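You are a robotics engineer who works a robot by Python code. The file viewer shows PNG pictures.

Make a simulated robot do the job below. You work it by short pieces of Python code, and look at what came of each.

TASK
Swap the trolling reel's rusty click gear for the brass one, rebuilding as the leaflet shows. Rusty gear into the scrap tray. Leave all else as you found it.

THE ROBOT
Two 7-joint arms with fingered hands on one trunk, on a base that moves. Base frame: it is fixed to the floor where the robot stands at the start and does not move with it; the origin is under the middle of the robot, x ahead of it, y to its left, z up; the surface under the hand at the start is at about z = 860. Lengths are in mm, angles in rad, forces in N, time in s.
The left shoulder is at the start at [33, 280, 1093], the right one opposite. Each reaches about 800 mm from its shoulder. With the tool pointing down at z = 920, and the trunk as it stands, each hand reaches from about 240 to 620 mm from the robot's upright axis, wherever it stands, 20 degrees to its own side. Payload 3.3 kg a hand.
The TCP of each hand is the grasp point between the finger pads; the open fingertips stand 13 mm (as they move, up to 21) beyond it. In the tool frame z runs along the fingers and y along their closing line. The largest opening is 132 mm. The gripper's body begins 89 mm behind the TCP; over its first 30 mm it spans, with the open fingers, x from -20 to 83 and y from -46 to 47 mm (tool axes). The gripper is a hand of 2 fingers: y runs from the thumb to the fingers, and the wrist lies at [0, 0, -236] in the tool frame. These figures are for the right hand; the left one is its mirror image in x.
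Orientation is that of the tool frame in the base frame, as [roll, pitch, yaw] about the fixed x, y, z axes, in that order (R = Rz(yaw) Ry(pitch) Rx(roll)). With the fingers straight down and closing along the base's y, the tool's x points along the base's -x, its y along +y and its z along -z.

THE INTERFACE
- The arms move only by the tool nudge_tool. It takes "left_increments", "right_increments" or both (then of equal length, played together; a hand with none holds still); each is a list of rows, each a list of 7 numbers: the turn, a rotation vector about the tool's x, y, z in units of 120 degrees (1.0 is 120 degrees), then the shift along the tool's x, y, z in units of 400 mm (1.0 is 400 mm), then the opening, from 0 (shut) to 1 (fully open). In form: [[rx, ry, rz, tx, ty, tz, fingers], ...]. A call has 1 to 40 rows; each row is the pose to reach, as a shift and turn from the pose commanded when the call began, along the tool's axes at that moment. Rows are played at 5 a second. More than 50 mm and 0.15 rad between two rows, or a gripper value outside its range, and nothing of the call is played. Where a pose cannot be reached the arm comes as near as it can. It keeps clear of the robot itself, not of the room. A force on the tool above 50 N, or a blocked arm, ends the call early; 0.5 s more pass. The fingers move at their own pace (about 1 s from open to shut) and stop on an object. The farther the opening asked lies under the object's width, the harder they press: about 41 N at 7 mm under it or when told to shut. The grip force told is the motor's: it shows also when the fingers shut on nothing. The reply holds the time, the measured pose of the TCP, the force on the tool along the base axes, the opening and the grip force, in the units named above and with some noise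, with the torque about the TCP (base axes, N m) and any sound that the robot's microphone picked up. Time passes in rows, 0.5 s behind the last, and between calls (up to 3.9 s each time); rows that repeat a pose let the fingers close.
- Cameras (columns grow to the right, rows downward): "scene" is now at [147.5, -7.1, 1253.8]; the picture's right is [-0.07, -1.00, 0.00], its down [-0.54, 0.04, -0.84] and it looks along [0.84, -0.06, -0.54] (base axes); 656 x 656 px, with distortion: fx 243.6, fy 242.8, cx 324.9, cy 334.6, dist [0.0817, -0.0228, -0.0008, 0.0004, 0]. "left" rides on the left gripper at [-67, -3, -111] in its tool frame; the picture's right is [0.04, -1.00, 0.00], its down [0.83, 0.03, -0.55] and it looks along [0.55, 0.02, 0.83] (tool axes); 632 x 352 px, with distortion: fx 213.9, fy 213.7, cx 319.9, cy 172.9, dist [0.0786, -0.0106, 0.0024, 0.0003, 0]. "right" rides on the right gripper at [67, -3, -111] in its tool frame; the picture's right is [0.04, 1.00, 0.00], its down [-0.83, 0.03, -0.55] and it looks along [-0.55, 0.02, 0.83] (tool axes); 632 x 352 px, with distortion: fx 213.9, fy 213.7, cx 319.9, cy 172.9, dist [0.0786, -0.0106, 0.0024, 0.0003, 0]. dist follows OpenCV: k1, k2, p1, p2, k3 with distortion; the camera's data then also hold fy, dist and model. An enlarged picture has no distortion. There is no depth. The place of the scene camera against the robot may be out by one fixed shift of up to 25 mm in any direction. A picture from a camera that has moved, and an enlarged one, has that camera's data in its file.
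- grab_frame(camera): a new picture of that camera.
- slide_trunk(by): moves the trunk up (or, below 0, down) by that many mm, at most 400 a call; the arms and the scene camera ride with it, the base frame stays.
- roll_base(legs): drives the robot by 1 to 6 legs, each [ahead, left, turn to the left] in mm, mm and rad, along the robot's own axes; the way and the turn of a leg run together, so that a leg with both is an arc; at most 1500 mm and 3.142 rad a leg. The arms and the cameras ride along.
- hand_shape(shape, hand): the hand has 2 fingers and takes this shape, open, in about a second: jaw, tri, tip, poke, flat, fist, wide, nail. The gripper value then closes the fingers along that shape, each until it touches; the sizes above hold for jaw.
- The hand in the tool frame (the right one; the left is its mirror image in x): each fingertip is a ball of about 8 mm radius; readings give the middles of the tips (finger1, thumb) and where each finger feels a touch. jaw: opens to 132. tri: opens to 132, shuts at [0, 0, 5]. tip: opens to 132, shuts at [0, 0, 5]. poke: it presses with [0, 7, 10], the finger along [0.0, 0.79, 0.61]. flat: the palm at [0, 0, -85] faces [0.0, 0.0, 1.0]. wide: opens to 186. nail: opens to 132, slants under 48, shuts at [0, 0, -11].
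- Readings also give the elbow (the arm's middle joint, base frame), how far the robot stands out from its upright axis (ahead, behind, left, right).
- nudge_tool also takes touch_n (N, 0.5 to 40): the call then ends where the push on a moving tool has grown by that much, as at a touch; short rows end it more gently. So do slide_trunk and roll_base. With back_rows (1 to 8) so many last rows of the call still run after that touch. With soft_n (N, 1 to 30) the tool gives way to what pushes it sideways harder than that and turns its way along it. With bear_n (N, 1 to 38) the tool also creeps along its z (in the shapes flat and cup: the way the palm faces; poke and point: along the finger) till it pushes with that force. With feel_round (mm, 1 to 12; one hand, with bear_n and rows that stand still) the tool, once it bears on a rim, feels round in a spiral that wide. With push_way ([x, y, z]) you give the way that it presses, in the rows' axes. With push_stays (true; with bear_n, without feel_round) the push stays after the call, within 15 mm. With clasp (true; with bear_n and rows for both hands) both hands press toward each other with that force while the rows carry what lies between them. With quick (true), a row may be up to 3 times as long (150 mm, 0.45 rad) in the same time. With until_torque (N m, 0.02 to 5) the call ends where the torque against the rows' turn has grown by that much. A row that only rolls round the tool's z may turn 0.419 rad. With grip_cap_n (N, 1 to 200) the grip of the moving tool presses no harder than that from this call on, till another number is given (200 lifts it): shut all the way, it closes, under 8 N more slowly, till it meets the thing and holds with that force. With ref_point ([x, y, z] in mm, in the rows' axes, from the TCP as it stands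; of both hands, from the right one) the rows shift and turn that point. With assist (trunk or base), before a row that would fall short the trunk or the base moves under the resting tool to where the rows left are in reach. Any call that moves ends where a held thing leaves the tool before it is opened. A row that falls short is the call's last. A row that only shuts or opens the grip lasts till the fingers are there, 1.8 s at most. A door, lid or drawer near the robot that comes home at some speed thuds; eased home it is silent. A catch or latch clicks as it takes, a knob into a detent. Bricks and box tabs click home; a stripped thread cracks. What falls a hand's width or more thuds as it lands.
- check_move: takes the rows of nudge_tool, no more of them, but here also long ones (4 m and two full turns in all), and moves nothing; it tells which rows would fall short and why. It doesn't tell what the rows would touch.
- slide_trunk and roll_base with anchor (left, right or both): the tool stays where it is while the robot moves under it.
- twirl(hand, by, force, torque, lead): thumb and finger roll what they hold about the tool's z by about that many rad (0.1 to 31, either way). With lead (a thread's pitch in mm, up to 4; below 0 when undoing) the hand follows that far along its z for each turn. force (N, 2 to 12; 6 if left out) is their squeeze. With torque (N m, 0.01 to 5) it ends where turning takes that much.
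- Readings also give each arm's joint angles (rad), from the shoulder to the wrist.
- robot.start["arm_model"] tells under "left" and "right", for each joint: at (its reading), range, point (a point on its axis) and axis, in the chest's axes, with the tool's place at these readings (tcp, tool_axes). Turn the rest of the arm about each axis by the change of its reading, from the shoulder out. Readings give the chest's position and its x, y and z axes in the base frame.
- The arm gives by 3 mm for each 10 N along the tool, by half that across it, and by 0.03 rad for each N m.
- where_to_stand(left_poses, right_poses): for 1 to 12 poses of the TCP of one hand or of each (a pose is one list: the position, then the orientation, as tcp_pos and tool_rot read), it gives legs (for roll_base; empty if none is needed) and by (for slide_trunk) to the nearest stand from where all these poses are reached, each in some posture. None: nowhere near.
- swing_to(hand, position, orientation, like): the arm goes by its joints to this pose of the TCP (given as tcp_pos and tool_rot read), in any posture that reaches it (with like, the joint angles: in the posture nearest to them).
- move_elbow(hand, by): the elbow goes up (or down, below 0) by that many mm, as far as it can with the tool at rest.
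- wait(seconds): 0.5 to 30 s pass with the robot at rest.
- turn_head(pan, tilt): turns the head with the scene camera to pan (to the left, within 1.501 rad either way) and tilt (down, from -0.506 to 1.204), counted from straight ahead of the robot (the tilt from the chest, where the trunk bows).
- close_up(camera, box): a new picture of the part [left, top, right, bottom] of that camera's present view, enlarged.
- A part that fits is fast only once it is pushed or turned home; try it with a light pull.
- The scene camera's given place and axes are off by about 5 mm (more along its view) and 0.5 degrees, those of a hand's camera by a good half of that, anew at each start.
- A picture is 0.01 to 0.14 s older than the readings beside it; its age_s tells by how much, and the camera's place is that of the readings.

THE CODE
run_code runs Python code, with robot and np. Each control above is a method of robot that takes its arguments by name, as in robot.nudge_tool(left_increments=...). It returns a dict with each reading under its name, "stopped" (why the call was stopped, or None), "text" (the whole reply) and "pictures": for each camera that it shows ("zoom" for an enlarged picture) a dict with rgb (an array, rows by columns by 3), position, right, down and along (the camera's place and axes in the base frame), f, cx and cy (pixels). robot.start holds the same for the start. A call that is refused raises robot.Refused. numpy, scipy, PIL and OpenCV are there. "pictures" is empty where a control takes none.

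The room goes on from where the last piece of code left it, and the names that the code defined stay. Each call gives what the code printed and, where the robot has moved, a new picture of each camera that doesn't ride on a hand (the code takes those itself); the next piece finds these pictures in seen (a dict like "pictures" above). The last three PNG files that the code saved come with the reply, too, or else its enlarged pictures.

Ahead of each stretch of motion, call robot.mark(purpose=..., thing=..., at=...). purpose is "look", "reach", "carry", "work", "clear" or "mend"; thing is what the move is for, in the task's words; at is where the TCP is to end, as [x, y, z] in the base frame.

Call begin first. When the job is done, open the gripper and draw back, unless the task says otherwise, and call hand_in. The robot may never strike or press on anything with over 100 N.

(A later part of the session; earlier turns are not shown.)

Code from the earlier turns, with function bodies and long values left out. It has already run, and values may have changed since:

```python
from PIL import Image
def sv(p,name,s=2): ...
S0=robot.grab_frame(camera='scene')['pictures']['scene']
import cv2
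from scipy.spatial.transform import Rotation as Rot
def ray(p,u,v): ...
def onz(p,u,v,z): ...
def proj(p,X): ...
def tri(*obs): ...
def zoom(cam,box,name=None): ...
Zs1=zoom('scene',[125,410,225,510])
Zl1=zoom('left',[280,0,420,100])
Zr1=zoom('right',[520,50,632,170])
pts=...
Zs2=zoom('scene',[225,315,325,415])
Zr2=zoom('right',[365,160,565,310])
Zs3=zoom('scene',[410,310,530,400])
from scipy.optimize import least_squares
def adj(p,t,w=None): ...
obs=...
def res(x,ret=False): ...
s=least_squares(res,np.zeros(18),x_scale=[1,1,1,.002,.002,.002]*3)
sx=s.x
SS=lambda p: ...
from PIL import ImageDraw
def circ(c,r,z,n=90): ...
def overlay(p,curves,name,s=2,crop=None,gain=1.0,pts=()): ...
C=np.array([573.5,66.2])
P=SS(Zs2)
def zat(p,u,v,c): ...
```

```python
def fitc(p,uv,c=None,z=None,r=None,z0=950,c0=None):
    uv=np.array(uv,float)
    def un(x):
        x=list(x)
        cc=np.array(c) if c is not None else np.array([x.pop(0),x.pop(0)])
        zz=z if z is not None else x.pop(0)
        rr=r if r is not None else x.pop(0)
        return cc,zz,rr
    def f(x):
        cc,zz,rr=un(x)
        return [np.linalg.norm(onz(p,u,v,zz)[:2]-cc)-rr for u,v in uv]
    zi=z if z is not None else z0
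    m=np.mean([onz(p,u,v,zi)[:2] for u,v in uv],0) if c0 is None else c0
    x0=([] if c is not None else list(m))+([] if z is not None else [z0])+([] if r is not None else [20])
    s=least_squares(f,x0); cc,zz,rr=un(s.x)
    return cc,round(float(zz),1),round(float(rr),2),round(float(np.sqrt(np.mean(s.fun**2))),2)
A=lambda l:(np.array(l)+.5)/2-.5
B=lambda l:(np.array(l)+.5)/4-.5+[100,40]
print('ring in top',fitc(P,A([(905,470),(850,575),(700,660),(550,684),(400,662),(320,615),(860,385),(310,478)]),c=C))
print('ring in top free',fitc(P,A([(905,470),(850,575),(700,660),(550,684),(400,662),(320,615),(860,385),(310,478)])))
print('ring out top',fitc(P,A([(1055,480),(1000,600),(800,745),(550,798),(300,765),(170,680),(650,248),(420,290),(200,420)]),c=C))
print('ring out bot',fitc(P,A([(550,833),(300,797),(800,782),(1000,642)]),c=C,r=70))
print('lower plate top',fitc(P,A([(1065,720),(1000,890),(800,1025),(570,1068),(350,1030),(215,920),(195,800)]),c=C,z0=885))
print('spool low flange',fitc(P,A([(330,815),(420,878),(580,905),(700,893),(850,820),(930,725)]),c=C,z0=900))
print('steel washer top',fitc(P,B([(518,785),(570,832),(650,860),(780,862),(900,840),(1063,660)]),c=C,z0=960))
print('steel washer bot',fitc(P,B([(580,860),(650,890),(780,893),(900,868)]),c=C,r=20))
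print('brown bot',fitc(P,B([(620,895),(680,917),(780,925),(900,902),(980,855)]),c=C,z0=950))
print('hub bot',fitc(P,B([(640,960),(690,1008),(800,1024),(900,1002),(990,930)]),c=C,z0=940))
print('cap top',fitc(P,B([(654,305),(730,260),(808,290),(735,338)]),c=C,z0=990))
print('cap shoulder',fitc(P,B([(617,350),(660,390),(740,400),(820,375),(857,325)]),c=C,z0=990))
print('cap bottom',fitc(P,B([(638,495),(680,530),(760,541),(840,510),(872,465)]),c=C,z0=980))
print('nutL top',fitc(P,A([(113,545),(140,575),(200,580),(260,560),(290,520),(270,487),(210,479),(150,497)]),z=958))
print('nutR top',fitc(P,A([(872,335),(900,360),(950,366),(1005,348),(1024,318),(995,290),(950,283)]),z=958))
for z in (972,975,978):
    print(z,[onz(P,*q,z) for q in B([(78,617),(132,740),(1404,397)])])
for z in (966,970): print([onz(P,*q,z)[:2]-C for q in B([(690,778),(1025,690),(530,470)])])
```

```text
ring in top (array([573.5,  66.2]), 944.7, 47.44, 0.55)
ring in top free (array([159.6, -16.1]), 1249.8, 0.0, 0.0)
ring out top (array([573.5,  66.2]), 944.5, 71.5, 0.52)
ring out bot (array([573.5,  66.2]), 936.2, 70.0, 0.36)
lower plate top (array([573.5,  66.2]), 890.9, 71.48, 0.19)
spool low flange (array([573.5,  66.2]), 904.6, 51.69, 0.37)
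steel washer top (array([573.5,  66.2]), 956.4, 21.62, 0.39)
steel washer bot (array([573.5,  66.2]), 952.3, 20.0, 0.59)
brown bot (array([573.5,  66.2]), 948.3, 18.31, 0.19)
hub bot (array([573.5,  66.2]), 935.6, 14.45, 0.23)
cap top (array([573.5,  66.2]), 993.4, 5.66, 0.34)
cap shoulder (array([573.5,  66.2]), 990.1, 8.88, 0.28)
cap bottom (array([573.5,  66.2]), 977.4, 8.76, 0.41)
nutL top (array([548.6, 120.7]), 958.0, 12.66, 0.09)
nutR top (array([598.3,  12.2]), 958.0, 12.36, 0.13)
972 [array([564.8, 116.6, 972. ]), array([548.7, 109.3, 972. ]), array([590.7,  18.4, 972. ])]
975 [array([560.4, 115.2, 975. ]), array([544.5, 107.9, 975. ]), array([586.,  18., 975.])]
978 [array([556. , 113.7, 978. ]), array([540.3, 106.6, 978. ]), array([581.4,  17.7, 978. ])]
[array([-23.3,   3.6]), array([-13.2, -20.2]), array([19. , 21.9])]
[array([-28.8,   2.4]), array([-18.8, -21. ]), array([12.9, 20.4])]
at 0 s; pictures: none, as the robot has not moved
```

```python
S=SS(S0)
print('edge',[onz(S,u/2,v/2,860) for u,v in [(0,1232),(400,1055),(700,920),(1103,750)]])
print('mat',[onz(S,u/2,v/2,866) for u,v in [(454,986),(415,684),(127,742),(0,945)]])
print('rail1',[onz(S,u/2,v/2,876) for u,v in [(135,815),(176,735)]])
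print('rail2',[onz(S,u/2,v/2,876) for u,v in [(221,793),(231,762)]])
print('studs',[onz(S,u/2,v/2,881.5) for u,v in [(380,872),(284,906),(163,949),(36,993)]])
print('tray',[onz(SS(Zs3),u,v,860) for u,v in [(64,315),(280,434)]],[onz(SS(Zs3),u,v,890) for u,v in [(76,252),(210,182),(475,268)]])
print('leaflet bottom',[onz(S,u/2,v/2,862) for u,v in [(612,680),(776,644)]])
Zr3=zoom('right',[250,0,480,110])
Zl3=zoom('left',[280,80,560,260])
pi=np.pi
for yaw in (pi+0.45,pi/2+0.45,0.45,-pi/2+0.45):
    print(yaw,robot.where_to_stand(left_poses=[[573,66,z,pi,0,yaw] for z in (895,1050)])['text'])
```

```text
edge [array([243.8, 310.3, 860. ]), array([312.6, 132. , 860. ]), array([386.7, -75.1, 860. ]), array([ 571.1, -566.5,  860. ])]
mat [array([347.8, 107.3, 866. ]), array([736.2, 264.7, 866. ]), array([634.6, 533.3, 866. ]), array([402.6, 444.5, 866. ])]
rail1 [array([515.5, 432. , 876. ]), array([631.3, 477.7, 876. ])]
rail2 [array([538.2, 374.8, 876. ]), array([582.6, 393.1, 876. ])]
studs [array([432.6, 187.1, 881.5]), array([408.5, 246.8, 881.5]), array([382.1, 311.5, 881.5]), array([357.6, 371.5, 881.5])]
tray [array([ 667.3, -306.7,  860. ]), array([ 582.6, -364.2,  860. ])] [array([ 674.6, -308.4,  890. ]), array([ 731.3, -398.9,  890. ]), array([ 653.6, -483.1,  890. ])]
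leaflet bottom [array([739.1,  -2.2, 862. ]), array([ 831.1, -265.2,  862. ])]
3.5915926535897933 legs: [[75.0, -75.0, 0.0], [0.0, 0.0, -0.262]]
by: 0.0
2.0207963267948967 legs: [[75.0, -75.0, 0.0], [0.0, 0.0, -0.262]]
by: 0.0
0.45 legs: [[75.0, -75.0, 0.0], [0.0, 0.0, -0.262]]
by: 0.0
-1.1207963267948966 legs: [[75.0, -75.0, 0.0], [0.0, 0.0, -0.262]]
by: 0.0
at 0 s; pictures: scene, 020_zoom.png, 021_zoom.png
```

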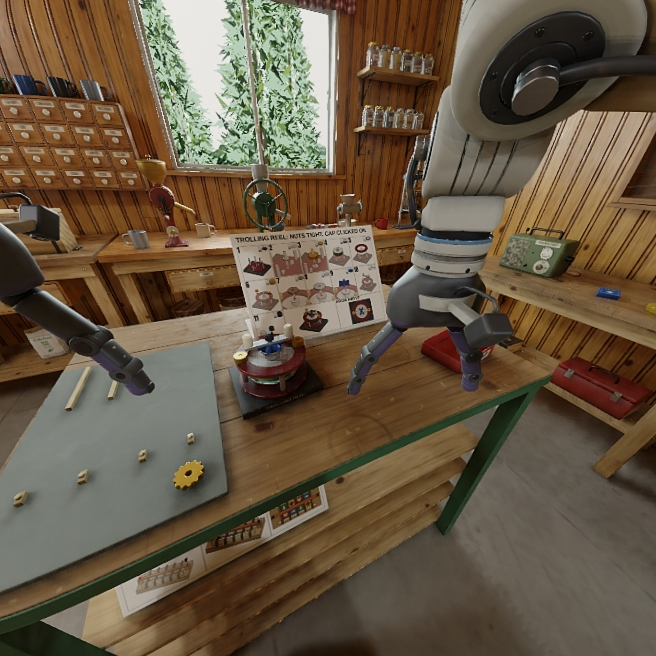

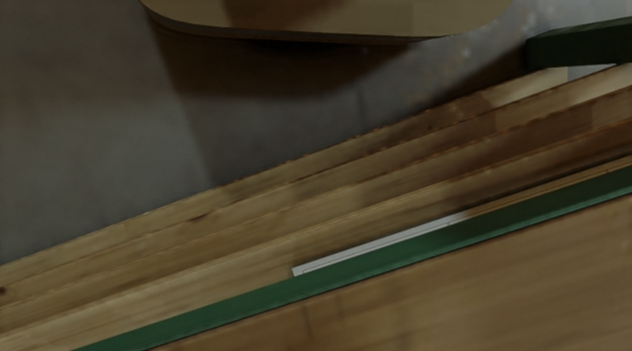

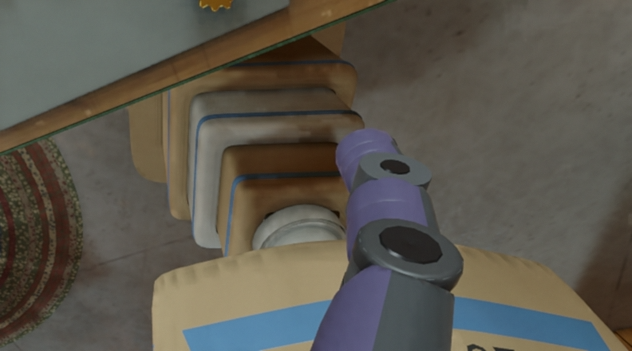

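```python
for z in (100,200,300):
    print(z,[onz(Zr3,u,v,z) for u,v in [(140,0),(165,22),(220,36),(330,42),(420,40),(480,25),(510,0)]])
    print('  L',[onz(Zl3,u,v,z) for u,v in [(130,105),(133,170),(160,182),(345,20),(343,58)]])
print('leg foot',onz(Zr3,527,55,0), onz(S,887/2,1070/2,0))
for z in (100,150,200): print('low shelf',[onz(S,u/2,v/2,z) for u,v in [(875,1035),(460,1305)]],[onz(Zr3,u,v,z) for u,v in [(0,265),(525,70)]])
AM=robot.start['arm_model']
def fk(side,q):
    m=AM[side];R=np.eye(3);t=np.zeros(3);pts=[]
    for i in range(7):
        a=np.array(m['axis'][i]);p=np.array(m['point'][i])
        Ri=Rot.from_rotvec(a/np.linalg.norm(a)*(q[i]-m['at'][i])).as_matrix()
        pts.append(R@p+t)
        t=R@(p-Ri@p)+t;R=R@Ri
    return R@np.array(m['tcp'])+t,R@np.array(m['tool_axes']).T,pts
for s in ('left','right'):
    p,R,pts=fk(s,AM[s]['at']);print(p,R)
st=robot.start
print(np.array(st['chest axes']).T@np.array(AM['left']['tcp'])+st['chest position'])
print(robot.check_move(left_increments=[[0,0,0,-227/400,-153/400,60/400,1]])['text'])
print(robot.check_move(left_increments=[[0,0,0,-227/400,-153/400,190/400,1]])['text'])
print(robot.check_move(right_increments=[[0,0,0,-191/400,208/400,130/400,1]])['text'])
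```

```text
100 [array([ 222.9, -229. ,  100. ]), array([ 245. , -195.2,  100. ]), array([ 257.2, -119.5,  100. ]), array([257.7,  32.6, 100. ]), array([250.5, 156.1, 100. ]), array([230.9, 233.7, 100. ]), array([202.9, 265.8, 100. ])]
  L [array([-58.6, 245.7, 100. ]), array([-271.1,  246.2,  100. ]), array([-318.4,  164.3,  100. ]), array([ 145.1, -296.2,  100. ]), array([  49.8, -313.3,  100. ])]
200 [array([ 232. , -221.2,  200. ]), array([ 251.9, -190.7,  200. ]), array([ 263. , -122.2,  200. ]), array([263.4,  15.3, 200. ]), array([256.9, 126.9, 200. ]), array([239.2, 197. , 200. ]), array([213.9, 226.1, 200. ])]
  L [array([-15.5, 243. , 200. ]), array([-208.5,  243.4,  200. ]), array([-251.5,  169. ,  200. ]), array([ 169.6, -249.4,  200. ]), array([  83. , -264.9,  200. ])]
300 [array([ 241. , -213.4,  300. ]), array([ 258.9, -186.1,  300. ]), array([ 268.7, -124.9,  300. ]), array([269.1,  -2.1, 300. ]), array([263.3,  97.7, 300. ]), array([247.5, 160.4, 300. ]), array([224.9, 186.3, 300. ])]
  L [array([ 27.6, 240.3, 300. ]), array([-146. ,  240.7,  300. ]), array([-184.6,  173.8,  300. ]), array([ 194.1, -202.5,  300. ]), array([ 116.2, -216.5,  300. ])]
leg foot [255.8 352.9   0. ] [ 566.4 -538.7    0. ]
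low shelf [array([ 588.3, -500.3,  100. ]), array([309.2, 229.9, 100. ])] [array([ 575. , -463.6,  100. ]), array([278.2, 312. , 100. ])]
low shelf [array([ 569.6, -479.2,  150. ]), array([302.7, 219.2, 150. ])] [array([ 562.6, -448.4,  150. ]), array([280.1, 289.9, 150. ])]
low shelf [array([ 551. , -458.2,  200. ]), array([296.2, 208.5, 200. ])] [array([ 550.2, -433.2,  200. ]), array([282. , 267.8, 200. ])]
[324.9 218.3  13.6] [[-1.  -0.   0.1]
 [-0.   1.   0. ]
 [-0.1  0.  -1. ]]
[ 365.9 -143.7  -37.7] [[-1.   0.   0.1]
 [ 0.   1.  -0. ]
 [-0.1 -0.  -1. ]]
[ 341.7  218.5 1083.8]
left hand would fall short: row 1 (row 1: joint 3 at its end (1 is at the shoulder); short by 143.0 mm and 0.0 rad; no clear posture reaches the last pose from here; it does with the base 100.0 mm ahead and 0.0 to the left and the trunk moved by 150.0; it does with the tool turned by [0.0, -0.524, 0.0] rad about the base axes; with assist the robot looks for a place from which the rows are in reach)
left fingertips at the last pose, as now bent (base frame): [[572.0, 140.0, 1019.0], [572.0, -9.0, 1019.0]]
left hand would fall short: row 1 (row 1: joint 3 at its end (1 is at the shoulder); short by 108.0 mm and 0.0 rad; no clear posture reaches the last pose from here; it does with the base 100.0 mm ahead and 0.0 to the left; it does with the tool turned by [0.0, -0.524, 0.0] rad about the base axes; with assist the robot looks for a place from which the rows are in reach)
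left fingertips at the last pose, as now bent (base frame): [[572.0, 140.0, 889.0], [572.0, -9.0, 889.0]]
right hand would fall short: row 1 (row 1: the arm would meet the robot's body; short by 200.0 mm and 0.0 rad; no clear posture reaches the last pose from here; it does with the base 141.0 mm ahead and 141.0 to the left; with assist the robot looks for a place from which the rows are in reach)
right fingertips at the last pose, as now bent (base frame): [[573.0, 138.0, 895.0], [573.0, -10.0, 895.0]]
at 0 s; pictures: scene
```

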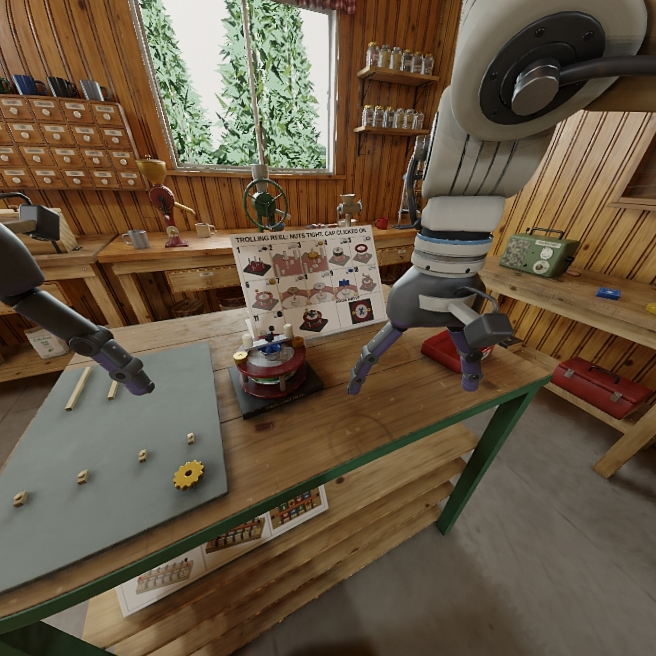

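```python
def Rdown(yaw): return Rot.from_euler('xyz',[pi,0,yaw]).as_matrix()
def chest(bx,by,h,dz):
    Rz=Rot.from_euler('z',h).as_matrix()
    return np.array([bx,by,0])+Rz@np.array([18,0.8,1092.1+dz]),Rz@np.array(st['chest axes']).T
def ik(side,ch,p,R,q0=None,n=1,rng=np.random.default_rng(0)):
    cp,cR=ch; pl=cR.T@(np.array(p)-cp); Rl=cR.T@R
    lo,hi=np.array(AM[side]['range']).T
    best=None
    for i in range(n):
        qi=np.array(q0 if (q0 is not None and i==0) else (AM[side]['at'] if i==0 else rng.uniform(lo,hi)))
        qi=np.clip(qi,lo+1e-3,hi-1e-3)
        def f(q):
            a,Ra,_=fk(side,q)
            return np.r_[a-pl,300*Rot.from_matrix(Rl.T@Ra).as_rotvec(),0.01*(q-qi)]
        s=least_squares(f,qi,bounds=(lo,hi),max_nfev=60)
        e=np.linalg.norm(s.fun[:6])
        if best is None or e<best[0]-0.05: best=(e,s.x)
        if e<0.3: break
    return best
# max reach of wrist from shoulder
m=AM['left']
_,_,pts=fk('left',m['at']); print([np.round(p) for p in pts])
for q4 in (0.035,0.2,0.4,0.6,0.8,1.0):
    q=np.array(m['at']);q[3]=q4
    a,R,pts=fk('left',q); print(q4,np.linalg.norm(a-236*R[:,2]-pts[1]))
th=np.radians(21);V=np.array([np.cos(th),np.sin(th)]);U=np.array([-np.sin(th),np.cos(th)])
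print('reel',C@V,C@U)
import time;t0=time.time()
for dz in (0,100,200):
  for uo in (-143,-200,-260):
    b=85*V+uo*U; ch=chest(*b,th,dz)
    print(dz,uo,[round(ik(sd,ch,[*C,z],Rdown(pi),n=3)[0],1) for sd in('left','right') for z in (895,960,1040)],time.time()-t0)
```

```text
[array([ 16., 214.,   1.]), array([ 16., 280.,   1.]), array([ 46., 307.,  78.]), array([132., 348., 260.]), array([252., 190., 282.]), array([308., 218., 249.]), array([312., 218., 194.])]
0.035 502.7689044534667
0.2 505.04103973070886
0.4 503.4097039442138
0.6 496.99225357676437
0.8 485.8624377491393
1.0 470.14939966457786
reel 559.1323328560441 -143.72099483011493
0 -143 [np.float64(12.0), np.float64(14.4), np.float64(25.4), np.float64(10.8), np.float64(13.3), np.float64(24.8)] 2.8537840843200684
0 -200 [np.float64(0.0), np.float64(0.0), np.float64(13.6), np.float64(42.9), np.float64(45.1), np.float64(49.0)] 5.773991584777832
0 -260 [np.float64(0.0), np.float64(0.0), np.float64(6.5), np.float64(78.1), np.float64(80.5), np.float64(83.6)] 8.37406301498413
100 -143 [np.float64(12.5), np.float64(11.5), np.float64(13.3), np.float64(11.4), np.float64(10.3), np.float64(12.2)] 11.120378255844116
100 -200 [np.float64(0.0), np.float64(0.0), np.float64(0.0), np.float64(43.3), np.float64(42.3), np.float64(44.4)] 13.589816570281982
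100 -260 [np.float64(0.0), np.float64(0.0), np.float64(0.0), np.float64(78.5), np.float64(77.6), np.float64(79.6)] 15.901181697845459
200 -143 [np.float64(2.9), np.float64(14.5), np.float64(11.5), np.float64(20.2), np.float64(13.4), np.float64(10.3)] 18.45361638069153
200 -200 [np.float64(0.0), np.float64(0.0), np.float64(0.0), np.float64(51.5), np.float64(45.1), np.float64(42.3)] 21.05922532081604
200 -260 [np.float64(0.0), np.float64(0.0), np.float64(0.0), np.float64(81.4), np.float64(80.2), np.float64(77.6)] 24.022316455841064
at 0 s; pictures: none, as the robot has not moved
```

```python
def W(v,u): return v*V+u*U
def rel_rows(p0,R0,poses):
    rows=[]
    for p,R,g in poses:
        rv=Rot.from_matrix(R0.T@R).as_rotvec()
        rows.append([*map(float,rv/(2*pi/3)),*map(float,R0.T@(np.array(p)-p0)/400),float(g)])
    return rows
def Rt(r): return Rot.from_euler('xyz',r).as_matrix()
def test(v0,u0,hrel,dz,seq):
    b=np.r_[W(v0,u0),dz];h=th+np.radians(hrel);Rz=Rot.from_euler('z',-h).as_matrix()
    poses=[(Rz@(np.array(p)-b),Rz@R,0.5) for p,R in seq]
    p0=np.array(st['left_tcp_pos']);R0=Rt(st['left_tool_rot'])
    t=robot.check_move(left_increments=rel_rows(p0,R0,poses))['text']
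    return t.split('\n')[0][:420]
yA=np.radians(-64); yB=np.radians(26)
for v0,u0,hr,dz in [(20,-235,-45,100),(20,-235,-45,200),(20,-200,-45,150),(30,-200,-35,150)]:
    print('---',v0,u0,hr,dz)
    for y in (yA,yB):
        R=Rdown(y)
        seq=[([*C,1050],Rdown(yA)),([*C,1050],R),([*C,897],R),([*C,1030],R),([*W(401,19),1000],R),([*W(401,19),885],R),([*W(471,214),885],R),([*W(685,188),960],R),([*W(685,188),885],R)]
        print(test(v0,u0,hr,dz,seq))
```

```text
--- 20 -235 -45 100
left hand would fall short: row 1, 2, 5, 6, 7, 8, 9 (row 1: joint 3, 5 at its end (1 is at the shoulder); short by 12.0 mm and 0.087 rad; another posture of the arm reaches the last pose; with assist the robot looks for a place from which the rows are in reach)
left hand would fall short: row 1, 2, 3, 4, 5, 6, 7, 8, 9 (row 1: joint 3, 5 at its end (1 is at the shoulder); short by 12.0 mm and 0.087 rad; another posture of the arm reaches the last pose; with assist the robot looks for a place from which the rows are in reach)
--- 20 -235 -45 200
left hand would fall short: row 5, 6, 7, 8, 9 (row 5: joint 3, 5 at its end (1 is at the shoulder); short by 175.0 mm and 0.0 rad; another posture of the arm reaches the last pose; with assist the robot looks for a place from which the rows are in reach)
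left hand would fall short: row 2, 3, 4, 5, 6, 7, 8, 9 (row 2: joint 3, 7 at its end (1 is at the shoulder); short by 2.0 mm and 1.606 rad; another posture of the arm reaches the last pose; with assist the robot looks for a place from which the rows are in reach)
--- 20 -200 -45 150
left hand would fall short: row 5, 6, 7, 8, 9 (row 5: joint 3, 5 at its end (1 is at the shoulder); short by 144.0 mm and 0.0 rad; another posture of the arm reaches the last pose; with assist the robot looks for a place from which the rows are in reach)
left hand would fall short: row 2, 3, 4, 5, 6, 7, 8, 9 (row 2: joint 3, 7 at its end (1 is at the shoulder); short by 1.0 mm and 1.553 rad; another posture of the arm reaches the last pose; with assist the robot looks for a place from which the rows are in reach)
--- 30 -200 -35 150
left hand would fall short: row 5, 6, 7, 8, 9 (row 5: joint 4 at its end (1 is at the shoulder); short by 71.0 mm and 0.0 rad; another posture of the arm reaches the last pose; with assist the robot looks for a place from which the rows are in reach)
left hand would fall short: row 2, 3, 4, 5, 6, 7, 8, 9 (row 2: joint 3, 7 at its end (1 is at the shoulder); short by 2.0 mm and 1.518 rad; another posture of the arm reaches the last pose; with assist the robot looks for a place from which the rows are in reach)
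at 0 s; pictures: scene
```

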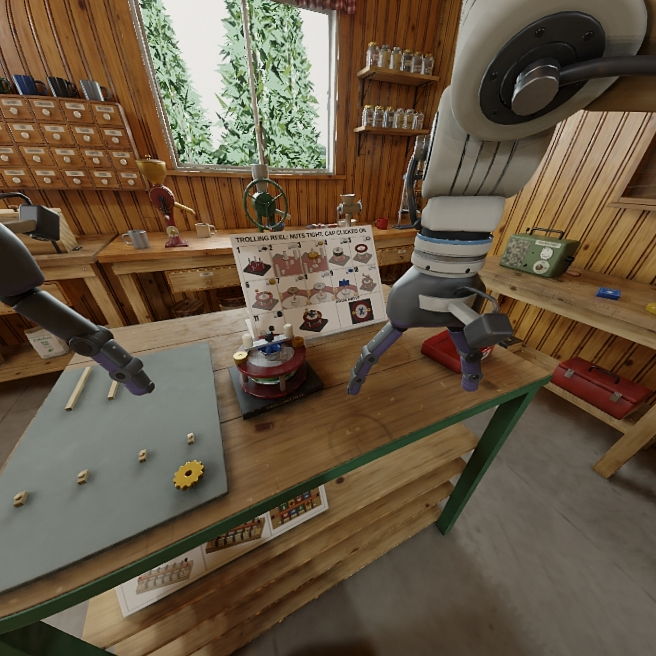

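```python
def rodr(a,t):
    K=np.array([[0,-a[2],a[1]],[a[2],0,-a[0]],[-a[1],a[0],0]]);return np.eye(3)+np.sin(t)*K+(1-np.cos(t))*K@K
MD={s:dict(ax=[np.array(a)/np.linalg.norm(a) for a in AM[s]['axis']],pt=np.array(AM[s]['point']),at=np.array(AM[s]['at']),tcp=np.array(AM[s]['tcp']),R=Rot.from_matrix(np.array(AM[s]['tool_axes']).T).as_matrix(),lo=np.array(AM[s]['range'])[:,0],hi=np.array(AM[s]['range'])[:,1]) for s in AM}
def fkj(s,q):
    m=MD[s];R=np.eye(3);t=np.zeros(3);ps=[];as_=[]
    for i in range(7):
        Ri=rodr(m['ax'][i],q[i]-m['at'][i]);p=m['pt'][i]
        ps.append(R@p+t);as_.append(R@m['ax'][i]);t=R@(p-Ri@p)+t;R=R@Ri
    e=R@m['tcp']+t;ps=np.array(ps);as_=np.array(as_)
    return e,R@m['R'],np.r_[np.cross(as_,e-ps).T,300*as_.T],ps
def ik2(s,ch,p,R,q,it=80,center=0.0,free7=False):
    m=MD[s];cp,cR=ch;pl=cR.T@(np.array(p)-cp);Rl=cR.T@R;q=np.array(q,float)
    lo,hi=m['lo'].copy(),m['hi'].copy()
    if free7: lo[6]=-99;hi[6]=99
    for k in range(it):
        e,Re,J,ps=fkj(s,q)
        err=np.r_[pl-e,300*cv2.Rodrigues(Rl@Re.T)[0].ravel()]
        Ji=J.T@np.linalg.inv(J@J.T+25*np.eye(6))
        dq=Ji@err
        if center and k<it-8:
            g=1/(q-lo+.05)**2-1/(hi-q+.05)**2; g[3]*=0.3
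            n=np.linalg.svd(J)[2][-1]; dq+=n*np.clip(center*(n@g),-.08,.08)
        dq*=min(1,0.3/max(1e-9,np.abs(dq).max()))
        q=np.clip(q+dq,lo,hi)
        if not center and np.linalg.norm(err)<0.1:break
    if free7: q[6]=(q[6]+pi)%(2*pi)-pi
    return np.linalg.norm(err),q,min((q-m['lo'])[:6].min(),(m['hi']-q)[:6].min()),cR@ps[3]+cp
np.set_printoptions(precision=2,suppress=True,linewidth=150)
rng=np.random.default_rng(1)
def fams(ch,p,R,n=10):
    out=[]
    for i in range(n):
        q=rng.uniform(MD['left']['lo'],MD['left']['hi'])
        e,q,mg,el=ik2('left',ch,p,R,q,it=70,center=0.01,free7=True)
        if e<1 and not any(np.abs(q[:6]-o[0][:6]).max()<0.5 for o in out): out.append((q,round(mg,2),el.round()))
    return out
for dz in (100,200,300):
    ch=chest(*W(20,-235),th-np.radians(45),dz)
    for nm,p in dict(reelhi=[*C,1030],reello=[*C,897],gear=[*W(401,19),885],stud=[*W(471,85),885]).items():
        for f in fams(ch,p,Rdown(yA)): print(dz,nm,*f)
```

```text
100 reelhi [-0.19  2.31  0.23  2.02 -1.13  0.59  0.07] 0.25 [ 404.  191. 1380.]
100 reelhi [ 2.8   1.02 -2.57  1.98 -1.45  0.5   0.01] 0.0 [ 425.  213. 1335.]
100 reelhi [ 2.55 -0.15  2.11  2.04  0.81  0.65  0.55] 0.26 [ 414.  -63. 1414.]
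100 reello [ 2.15 -0.08  2.18  2.05  0.85  0.22  0.55] 0.32 [ 487.  -75. 1323.]
100 reello [ 2.25  1.2  -2.33  2.01 -1.33  0.12  0.04] 0.14 [ 458.  226. 1248.]
100 reello [-0.58  2.18  0.24  2.05 -0.93  0.21  0.12] 0.39 [ 458.  194. 1313.]
100 stud [ 0.46  2.29 -1.3   2.3  -0.6   0.08 -0.53] 0.21 [ 290.  271. 1352.]
100 stud [ 2.27  0.58  1.74  2.3   0.83  0.07 -0.41] 0.22 [ 493.  121. 1323.]
200 reelhi [ 2.4   1.18 -2.37  2.03 -1.38  0.2   0.05] 0.08 [ 452.  226. 1366.]
200 reello [-0.97  2.26  0.21  1.92 -0.6   0.05  0.13] 0.18 [ 500.  160. 1366.]
200 reello [ 1.67  1.21 -2.02  1.86 -1.17 -0.1  -0.06] 0.3 [ 472.  218. 1284.]
200 gear [ 0.83  1.85 -1.72  2.44 -0.72 -0.5  -0.35] 0.07 [ 328.  309. 1328.]
200 gear [ 0.25  1.86 -1.31  2.44 -0.5  -0.5  -0.36] 0.07 [ 362.  294. 1350.]
200 stud [-0.17  2.02 -1.17  2.14 -0.12 -0.12 -0.51] 0.38 [ 391.  266. 1390.]
200 stud [-1.11  0.93  1.    2.06 -1.47 -0.32 -0.8 ] 0.0 [ 223.  312. 1217.]
200 stud [ 1.91  0.75  2.14  2.11  0.81 -0.18 -0.29] 0.4 [ 513.  149. 1331.]
300 reelhi [ 1.86  1.22 -2.13  1.93 -1.22 -0.04 -0.02] 0.24 [ 469.  222. 1405.]
300 reelhi [ 1.92 -0.06  2.2   1.96  0.91  0.05  0.62] 0.34 [ 511.  -81. 1458.]
300 reelhi [-0.84  2.2   0.25  1.97 -0.75  0.08  0.11] 0.31 [ 485.  177. 1480.]
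300 reello [ 1.44 -0.07  2.18  1.59  0.96 -0.2   0.92] 0.33 [ 509.  -82. 1320.]
300 reello [ 0.13  0.13  0.35  1.66  0.44 -1.79 -3.06] 0.22 [ 310.   53. 1107.]
300 reello [ 1.14  1.1  -1.7   1.58 -0.99 -0.23 -0.26] 0.47 [ 474.  200. 1314.]
300 reello [ 0.2   0.01  0.67  1.66 -0.37 -1.79 -2.58] 0.22 [ 312.   24. 1106.]
300 gear [-0.59  1.51 -0.59  2.12 -0.39 -0.56 -0.53] 0.4 [ 365.  295. 1351.]
300 gear [ 0.49  1.54 -1.71  2.12 -0.34 -0.55 -0.51] 0.4 [ 377.  290. 1355.]
300 gear [-0.06  1.53 -1.15  2.12 -0.36 -0.56 -0.52] 0.4 [ 373.  292. 1354.]
300 gear [-0.35 -0.15  0.67  2.09  0.95 -1.75  2.4 ] 0.25 [ 149.   46. 1117.]
300 gear [ 1.16  0.25  2.36  2.07  1.2  -0.71  0.07] 0.21 [ 502.   16. 1247.]
300 stud [ 0.14 -0.09  1.55  1.84 -0.43 -1.77  2.89] 0.24 [ 271.   23. 1100.]
300 stud [ 2.37  2.37 -2.5   1.73 -1.29 -0.55 -1.17] 0.06 [ 217.  280. 1242.]
300 stud [-0.08 -0.02  1.09  1.82  0.61 -1.78  2.33] 0.23 [ 230.   60. 1101.]
300 stud [-0.09  1.64 -1.16  1.84 -0.26 -0.2  -0.62] 0.67 [ 376.  293. 1384.]
300 stud [ 2.68  1.48  2.31  1.85 -0.22 -0.19 -0.6 ] 0.26 [ 384.  289. 1386.]
300 stud [-0.88  0.9   0.54  1.76 -1.13 -0.46 -1.09] 0.27 [ 231.  297. 1273.]
300 stud [ 0.51  1.63 -1.72  1.84 -0.31 -0.2  -0.64] 0.67 [ 367.  297. 1381.]
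at 0 s; pictures: none, as the robot has not moved
```

```python
def rel_rows(p0,R0,poses):
    rows=[];prev=np.zeros(3)
    for p,R,g in poses:
        rv=Rot.from_matrix(R0.T@R).as_rotvec();a=np.linalg.norm(rv)
        if a>1e-6:
            c=[rv,rv-2*pi*rv/a,rv+2*pi*rv/a]
        else: c=[rv]
        rv=min(c,key=lambda x:np.linalg.norm(x-prev));prev=rv
        rows.append([*map(float,rv/(2*pi/3)),*map(float,R0.T@(np.array(p,float)-p0)/400),float(g)])
    return rows
def tilt(R,dirxy,ang):
    d=np.r_[dirxy,0]/np.linalg.norm(dirxy)
    return Rot.from_rotvec(np.cross([0,0,-1],d)*ang).as_matrix()@R
for v0,u0,hr,dz in [(20,-235,-45,200),(20,-235,-45,260),(25,-235,-35,200),(25,-235,-35,250),(35,-260,-25,200),(35,-260,-25,250),(25,-280,-35,220)]:
    print('---',v0,u0,hr,dz)
    RA,RB=Rdown(yA),Rdown(yB)
    seq=[([*C,1050],RA),([*C,1050],RB),([*C,897],RB),([*C,1030],RB),([*W(401,19),1000],RB),([*W(401,19),885],RB),([*W(471,150),885],RB),([*W(560,90),875],RB),([*W(685,188),960],RB),([*W(685,188),885],RB)]
    print(test(v0,u0,hr,dz,seq))
    seq=[([*C,1050],RA),([*W(475,-580),900],tilt(RA,W(1,-1.5),0.6))]
    print('  tray',test(v0,u0,hr,dz,seq))
```

```text
--- 20 -235 -45 200
left hand would fall short: row 5, 6, 7, 8, 9, 10 (row 5: joint 3, 5 at its end (1 is at the shoulder); short by 168.0 mm and 0.0 rad; another posture of the arm reaches the last pose; with assist the robot looks for a place from which the rows are in reach)
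  tray every row is in reach
--- 20 -235 -45 260
left hand would fall short: row 5, 6 (row 5: joint 4, 5 at its end (1 is at the shoulder); short by 69.0 mm and 0.0 rad; another posture of the arm reaches the last pose; with assist the robot looks for a place from which the rows are in reach)
  tray every row is in reach
--- 25 -235 -35 200
left hand would fall short: row 5, 6 (row 5: joint 4, 5 at its end (1 is at the shoulder); short by 61.0 mm and 0.0 rad; another posture of the arm reaches the last pose; with assist the robot looks for a place from which the rows are in reach)
  tray every row is in reach
--- 25 -235 -35 250
left hand would fall short: row 5 (row 5: joint 3, 4 at its end (1 is at the shoulder); short by 32.0 mm and 0.0 rad; another posture of the arm reaches the last pose; with assist the robot looks for a place from which the rows are in reach)
  tray every row is in reach
--- 35 -260 -25 200
left hand would fall short: row 5, 9, 10 (row 5: joint 4, 5 at its end (1 is at the shoulder); short by 12.0 mm and 0.0 rad; the last pose is in reach with the trunk moved by -50.0 mm; with assist the robot looks for a place from which the rows are in reach)
  tray left hand would fall short: row 2 (row 2: the arm would meet the robot's body; short by 30.0 mm and 0.035 rad; the last pose is in reach with the trunk moved by -50.0 mm; with assist the robot looks for a place from which the rows are in reach)
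--- 35 -260 -25 250
left hand would fall short: row 9, 10 (row 9: joint 3 at its end (1 is at the shoulder); short by 25.0 mm and 0.0 rad; the last pose is in reach with the trunk moved by -50.0 mm; with assist the robot looks for a place from which the rows are in reach)
  tray left hand would fall short: row 2 (row 2: the arm would meet the robot's body; short by 44.0 mm and 0.052 rad; the last pose is in reach with the trunk moved by -100.0 mm; with assist the robot looks for a place from which the rows are in reach)
--- 25 -280 -35 220
left hand would fall short: row 5, 6, 7, 8, 9, 10 (row 5: joint 3, 5 at its end (1 is at the shoulder); short by 99.0 mm and 0.0 rad; the last pose is in reach with the trunk moved by -50.0 mm; with assist the robot looks for a place from which the rows are in reach)
  tray every row is in reach
at 0 s; pictures: scene
```

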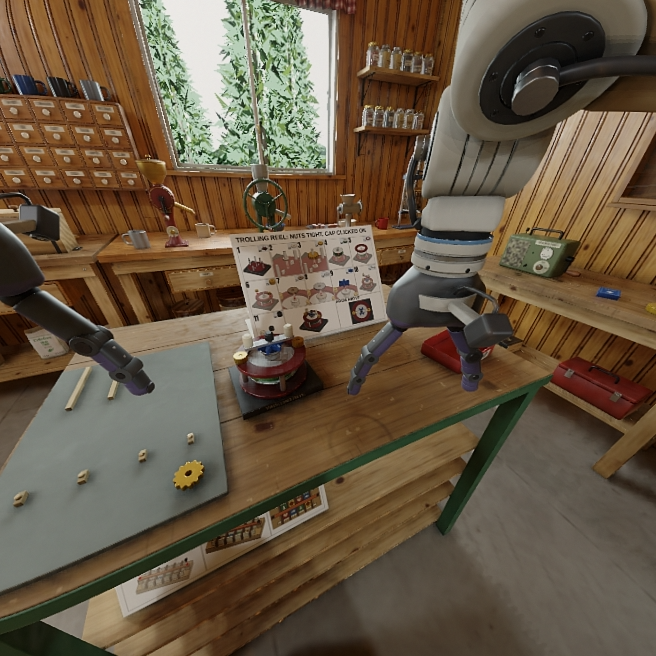

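```python
for v0,u0,hr,dz in [(10,-235,-35,240),(10,-220,-35,240),(10,-220,-38,250),(10,-235,-33,220)]:
    print('---',v0,u0,hr,dz)
    RA,RB=Rdown(yA),Rdown(yB)
    seq=[([*C,1080],RA),([*C,1050],RB),([*C,897],RB),([*C,1030],RB),([*W(471,19),960],RB),([*W(401,19),930],RB),([*W(401,19),885],RB),([*W(471,85),960],RB),([*W(471,150),885],RB),([*W(560,90),875],RB),([*W(685,188),960],RB),([*W(685,188),885],RB)]
    print(test(v0,u0,hr,dz,seq))
    seq=[([*C,1050],RA),([*W(475,-590),890],tilt(RA,W(1,-1.5),0.6))]
    print('  tray',test(v0,u0,hr,dz,seq))
Zs4=zoom('scene',[150,430,540,656])
```

```text
--- 10 -235 -35 240
left hand would fall short: row 11, 12 (row 11: joint 3 at its end (1 is at the shoulder); short by 7.0 mm and 0.0 rad; the last pose is in reach with the trunk moved by -150.0 mm; with assist the robot looks for a place from which the rows are in reach)
  tray left hand would fall short: row 2 (row 2: the arm would meet the robot's body; short by 17.0 mm and 0.017 rad; the last pose is in reach with the trunk moved by -100.0 mm; with assist the robot looks for a place from which the rows are in reach)
--- 10 -220 -35 240
left hand would fall short: row 12 (row 12: joint 3 at its end (1 is at the shoulder); short by 9.0 mm and 0.0 rad; the last pose is in reach with the trunk moved by -150.0 mm; with assist the robot looks for a place from which the rows are in reach)
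  tray left hand would fall short: row 2 (row 2: the arm would meet the robot's body; short by 34.0 mm and 0.035 rad; the last pose is in reach with the trunk moved by -100.0 mm; with assist the robot looks for a place from which the rows are in reach)
--- 10 -220 -38 250
every row is in reach
  tray left hand would fall short: row 2 (row 2: the arm would meet the robot's body; short by 19.0 mm and 0.017 rad; the last pose is in reach with the trunk moved by -100.0 mm; with assist the robot looks for a place from which the rows are in reach)
--- 10 -235 -33 220
left hand would fall short: row 11, 12 (row 11: joint 3 at its end (1 is at the shoulder); short by 15.0 mm and 0.0 rad; the last pose is in reach with the trunk moved by -50.0 mm; with assist the robot looks for a place from which the rows are in reach)
  tray left hand would fall short: row 2 (row 2: the arm would meet the robot's body; short by 20.0 mm and 0.035 rad; the last pose is in reach with the trunk moved by -100.0 mm; with assist the robot looks for a place from which the rows are in reach)
at 0 s; pictures: scene, 063_zoom.png
```

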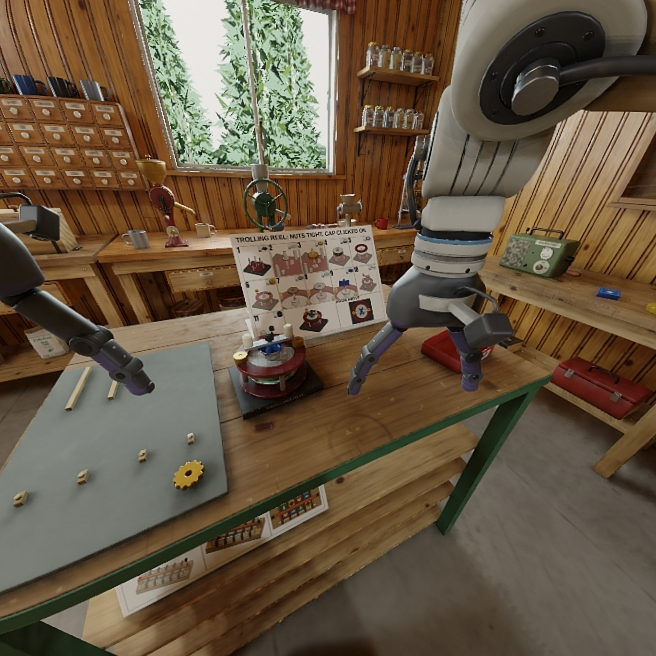

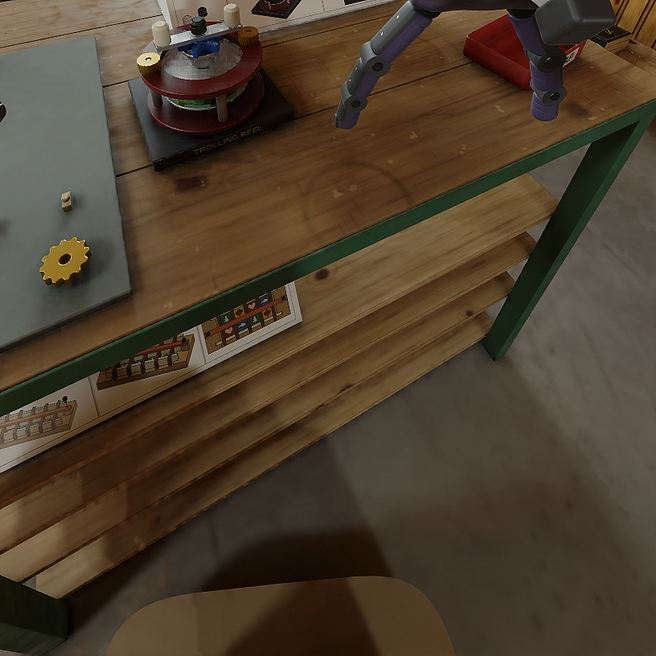

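```python
Q=SS(Zs4)
ol=[(105,655),(120,622),(150,601),(200,591),(290,581),(370,575),(410,585),(440,615),(455,655)]
for z in (100,150,200):
    pp=np.array([onz(Q,u,v,z)[:2] for u,v in ol]);print(z,pp.round().tolist())
    a=np.radians(38);print('  reach at 38deg',(np.abs(pp)@[np.cos(a),np.sin(a)]).max())
print([ (onz(Q,u,v,0)[:2]@V,onz(Q,u,v,0)[:2]@U) for u,v in [(497,360),(67,637)]])
for z in (60,100,150):print(z,[round(onz(Q,u,v,z)[:2]@V) for u,v in [(485,338),(300,452),(60,598)]],[round(onz(Zr3,u,v,z)[:2]@V) for u,v in [(0,265),(300,160),(525,70)]])
for v0,u0,hr,dz in [(20,-245,-38,240),(15,-250,-40,245)]:
    print('---',v0,u0,hr,dz)
    seq=[([*C,1080],RA),([*C,1050],RB),([*C,897],RB),([*C,1030],RB),([*W(471,19),960],RB),([*W(401,19),930],RB),([*W(401,19),885],RB),([*W(471,85),960],RB),([*W(471,150),885],RB),([*W(560,90),875],RB),([*W(685,188),960],RB),([*W(685,188),885],RB)]
    print(test(v0,u0,hr,dz,seq))
    seq=[([*C,1050],RA),([*W(475,-590),890],tilt(RA,W(1,-1.5),0.6))]
    print('  tray',test(v0,u0,hr,dz,seq))
```

```text
100 [[209.0, 257.0], [237.0, 243.0], [254.0, 200.0], [258.0, 122.0], [259.0, -24.0], [257.0, -156.0], [243.0, -219.0], [212.0, -259.0], [176.0, -269.0]]
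  reach at 38deg 335.8167658976847
150 [[206.0, 245.0], [233.0, 231.0], [250.0, 191.0], [254.0, 116.0], [255.0, -24.0], [253.0, -150.0], [240.0, -211.0], [210.0, -248.0], [175.0, -258.0]]
  reach at 38deg 326.2503215412769
200 [[204.0, 233.0], [230.0, 220.0], [245.0, 182.0], [250.0, 110.0], [251.0, -23.0], [249.0, -144.0], [236.0, -202.0], [208.0, -237.0], [175.0, -247.0]]
  reach at 38deg 316.68387718486906
[(np.float64(333.47225235814403), np.float64(-711.1753669395162)), (np.float64(343.40374661551084), np.float64(241.79109508911688))]
60 [369, 373, 379] [376, 385, 377]
100 [362, 366, 371] [371, 380, 372]
150 [352, 356, 361] [365, 373, 365]
--- 20 -245 -38 240
every row is in reach
  tray every row is in reach
--- 15 -250 -40 245
every row is in reach
  tray every row is in reach
at 0 s; pictures: scene
```

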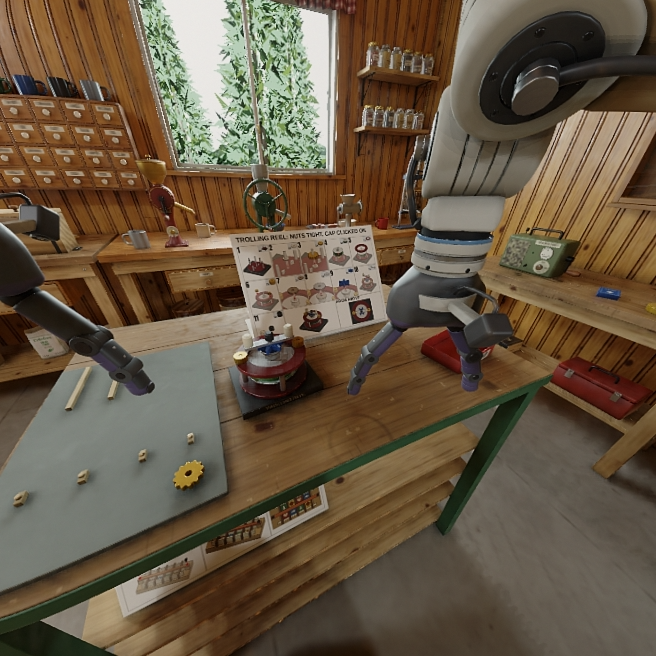

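```python
b=W(12,-250)-np.array([-1.4,-0.6])
robot.mark(purpose='reach',thing="reel's cap",at=[573,66,1050])
r=robot.roll_base(legs=[[float(b[0]),float(b[1]),0.0],[0,0,-0.331]])
print(r['text'])
r=robot.slide_trunk(by=245)
print(r['text'])
LAST=r
```

```text
clock: 2.7
left_tcp_pos: [501.6, -130.1, 1083.1]
left_tool_rot: [3.141, -0.004, 2.814]
left_wrist_force: [-0.6, -0.1, 0.2]
left_moment: [0.0, -0.04, -0.02]
left_gripper_width: 132.0
left_finger_force: 0.0
left_shape: jaw
left_fingertips: [[-0.1, 73.9, 4.9], [0.1, -74.5, 5.2]]
left_joint angles: [2.768, 0.318, -2.122, 1.658, -1.463, 1.033, -2.061]
left_elbow: [374.4, 50.2, 1345.9]
right_tcp_pos: [421.8, -485.4, 1029.1]
right_tool_rot: [3.141, -0.001, 2.814]
right_wrist_force: [-0.5, -0.6, 0.1]
right_moment: [0.01, 0.02, 0.02]
right_gripper_width: 132.2
right_finger_force: 0.1
right_shape: jaw
right_fingertips: [[0.7, 74.2, 4.8], [0.3, -74.0, 5.0]]
right_joint angles: [2.492, 0.161, -1.93, 1.51, -1.461, 0.85, 1.237]
right_elbow: [225.4, -587.4, 1306.2]
trunk travel left (down, up): [-375.0, 386.0]
robot x, y, heading: [102.1, -226.8, -0.332]
stands out: [438.0, 310.0, 417.0, 367.0]
chest position: [119.8, -231.9, 1093.2]
chest axes: [[0.9445, -0.3216, -0.0671], [0.3223, 0.9466, 0.0004], [0.0634, -0.022, 0.9977]]
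head pan, tilt: [-0.066, 0.571]
clock: 6.2
left_tcp_pos: [502.4, -129.3, 1327.4]
left_tool_rot: [-3.139, -0.003, 2.814]
left_wrist_force: [-0.8, 0.2, -0.5]
left_moment: [-0.01, 0.02, 0.01]
left_gripper_width: 132.0
left_finger_force: 0.0
left_shape: jaw
left_fingertips: [[-0.1, 73.9, 4.9], [0.1, -74.5, 5.2]]
left_joint angles: [2.697, 0.283, -2.164, 1.593, -1.461, 1.044, -2.114]
left_elbow: [361.1, 42.4, 1589.3]
right_tcp_pos: [421.1, -485.1, 1274.4]
right_tool_rot: [-3.141, -0.001, 2.814]
right_wrist_force: [-0.5, 0.1, -0.2]
right_moment: [0.01, 0.01, 0.02]
right_gripper_width: 132.2
right_finger_force: 0.2
right_shape: jaw
right_fingertips: [[0.7, 74.2, 4.8], [0.3, -74.0, 5.0]]
right_joint angles: [2.426, 0.122, -1.979, 1.422, -1.47, 0.869, 1.166]
right_elbow: [221.4, -572.3, 1547.8]
trunk travel left (down, up): [-620.0, 141.0]
robot x, y, heading: [102.1, -226.8, -0.332]
stands out: [438.0, 310.0, 411.0, 357.0]
chest position: [109.5, -226.5, 1336.6]
chest axes: [[0.9466, -0.3222, -0.007], [0.3222, 0.9467, -0.0004], [0.0068, -0.0019, 1.0]]
head pan, tilt: [-0.066, 0.571]
at 6 s; pictures: scene
```

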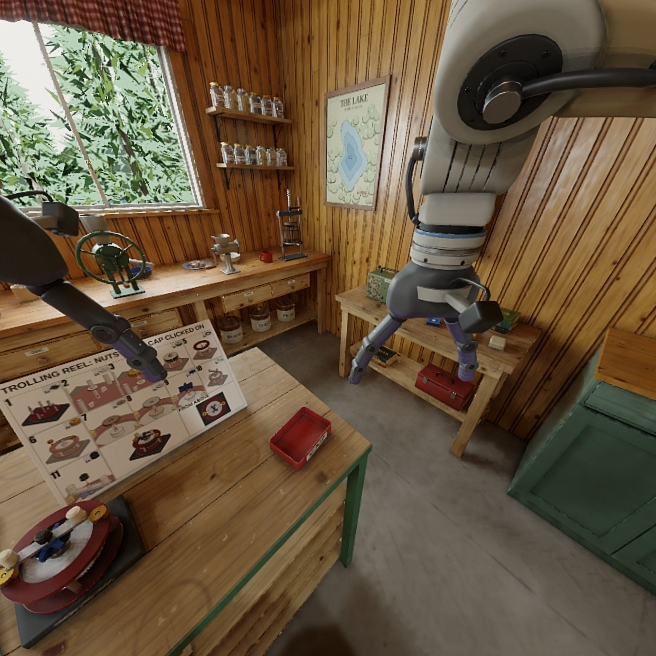

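```python
robot.mark(purpose='look',thing='trolling reel',at=[502,-129,1327])
r=robot.turn_head(pan=1.0,tilt=0.95);LAST=r
S1=robot.grab_frame(camera='scene')['pictures']['scene']
print({k:v for k,v in S1.items() if k!='rgb'})
L1=robot.grab_frame(camera='left')['pictures']['left'];sv(L1,'l.png')
def box(p,X,h,asp=1.0):
    u,v=proj(p,X);H,Wd=p['rgb'].shape[:2]
    return [max(0,u-h*asp),max(0,v-h),min(Wd,u+h*asp),min(H,v+h)]
Zs5=zoom('scene',box(S1,[*C,940],50),'a.png')
```

```text
{'position': array([ 189. , -174.7, 1458.8]), 'right': array([ 0.62, -0.78, -0.  ]), 'down': array([-0.64, -0.51, -0.58]), 'along': array([ 0.45,  0.36, -0.81]), 'f': 243.6, 'cx': 324.9, 'cy': 334.6, 'fy': 242.8, 'dist': array([ 0.08, -0.02, -0.  ,  0.  ,  0.  ]), 'model': 'radial', 'age_s': 0.048}
at 8 s; pictures: scene, l.png, a.png
```

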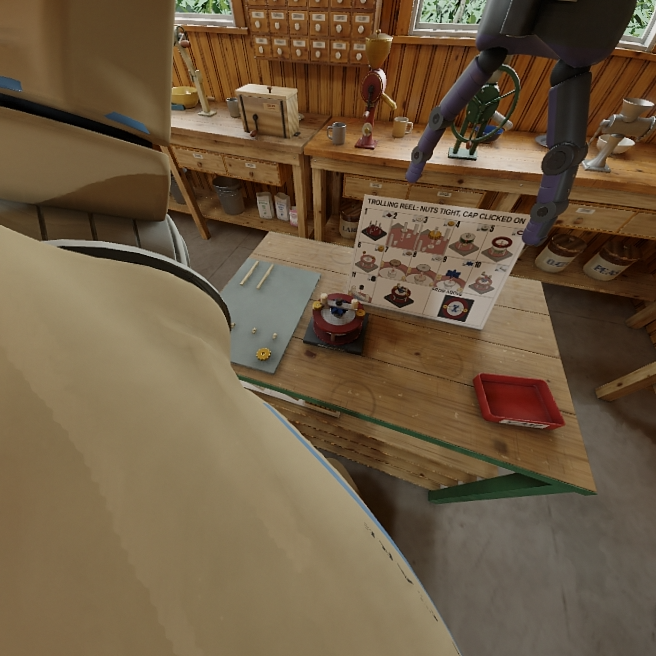

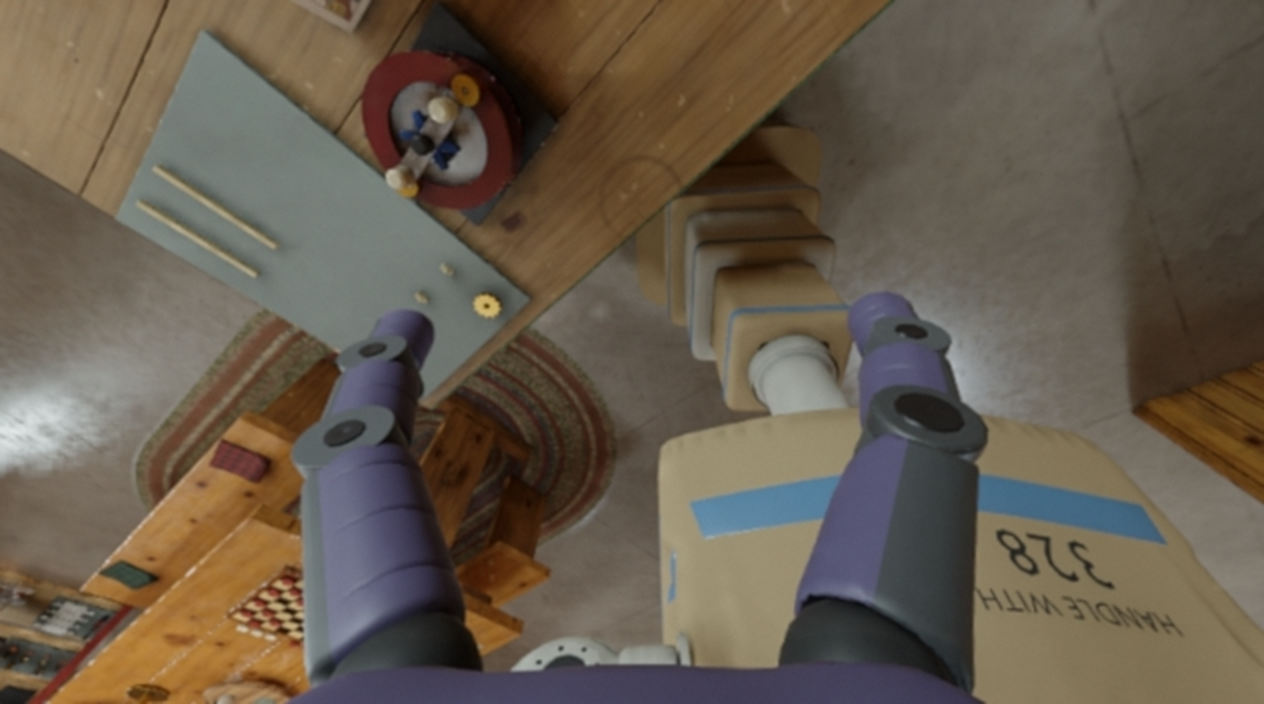

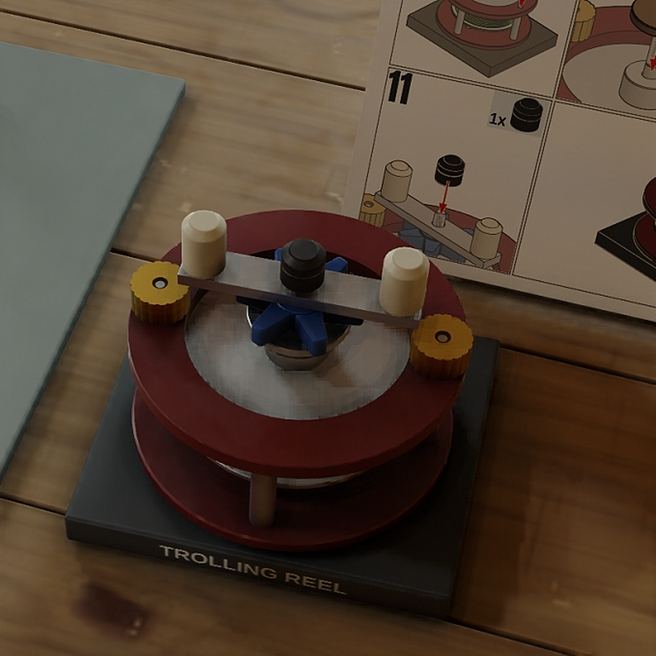

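```python
Zl5=zoom('left',box(L1,[*C,960],42,1.8));overlay(Zl5,[circ(C,5.66,993.4),circ([548.6,120.7],12.5,958),circ([598.3,12.2],12.5,958),circ(C,71.5,944.5)],'a.png',gain=1.3)
Zs6=zoom('scene',[335,265,385,315]);overlay(Zs6,[],'b.png',s=1,gain=1.4)
Zs7=zoom('scene',[215,255,325,375]);overlay(Zs7,[],'c.png',s=1,gain=1.2)
```

```text
at 8 s; pictures: a.png, b.png, c.png
```

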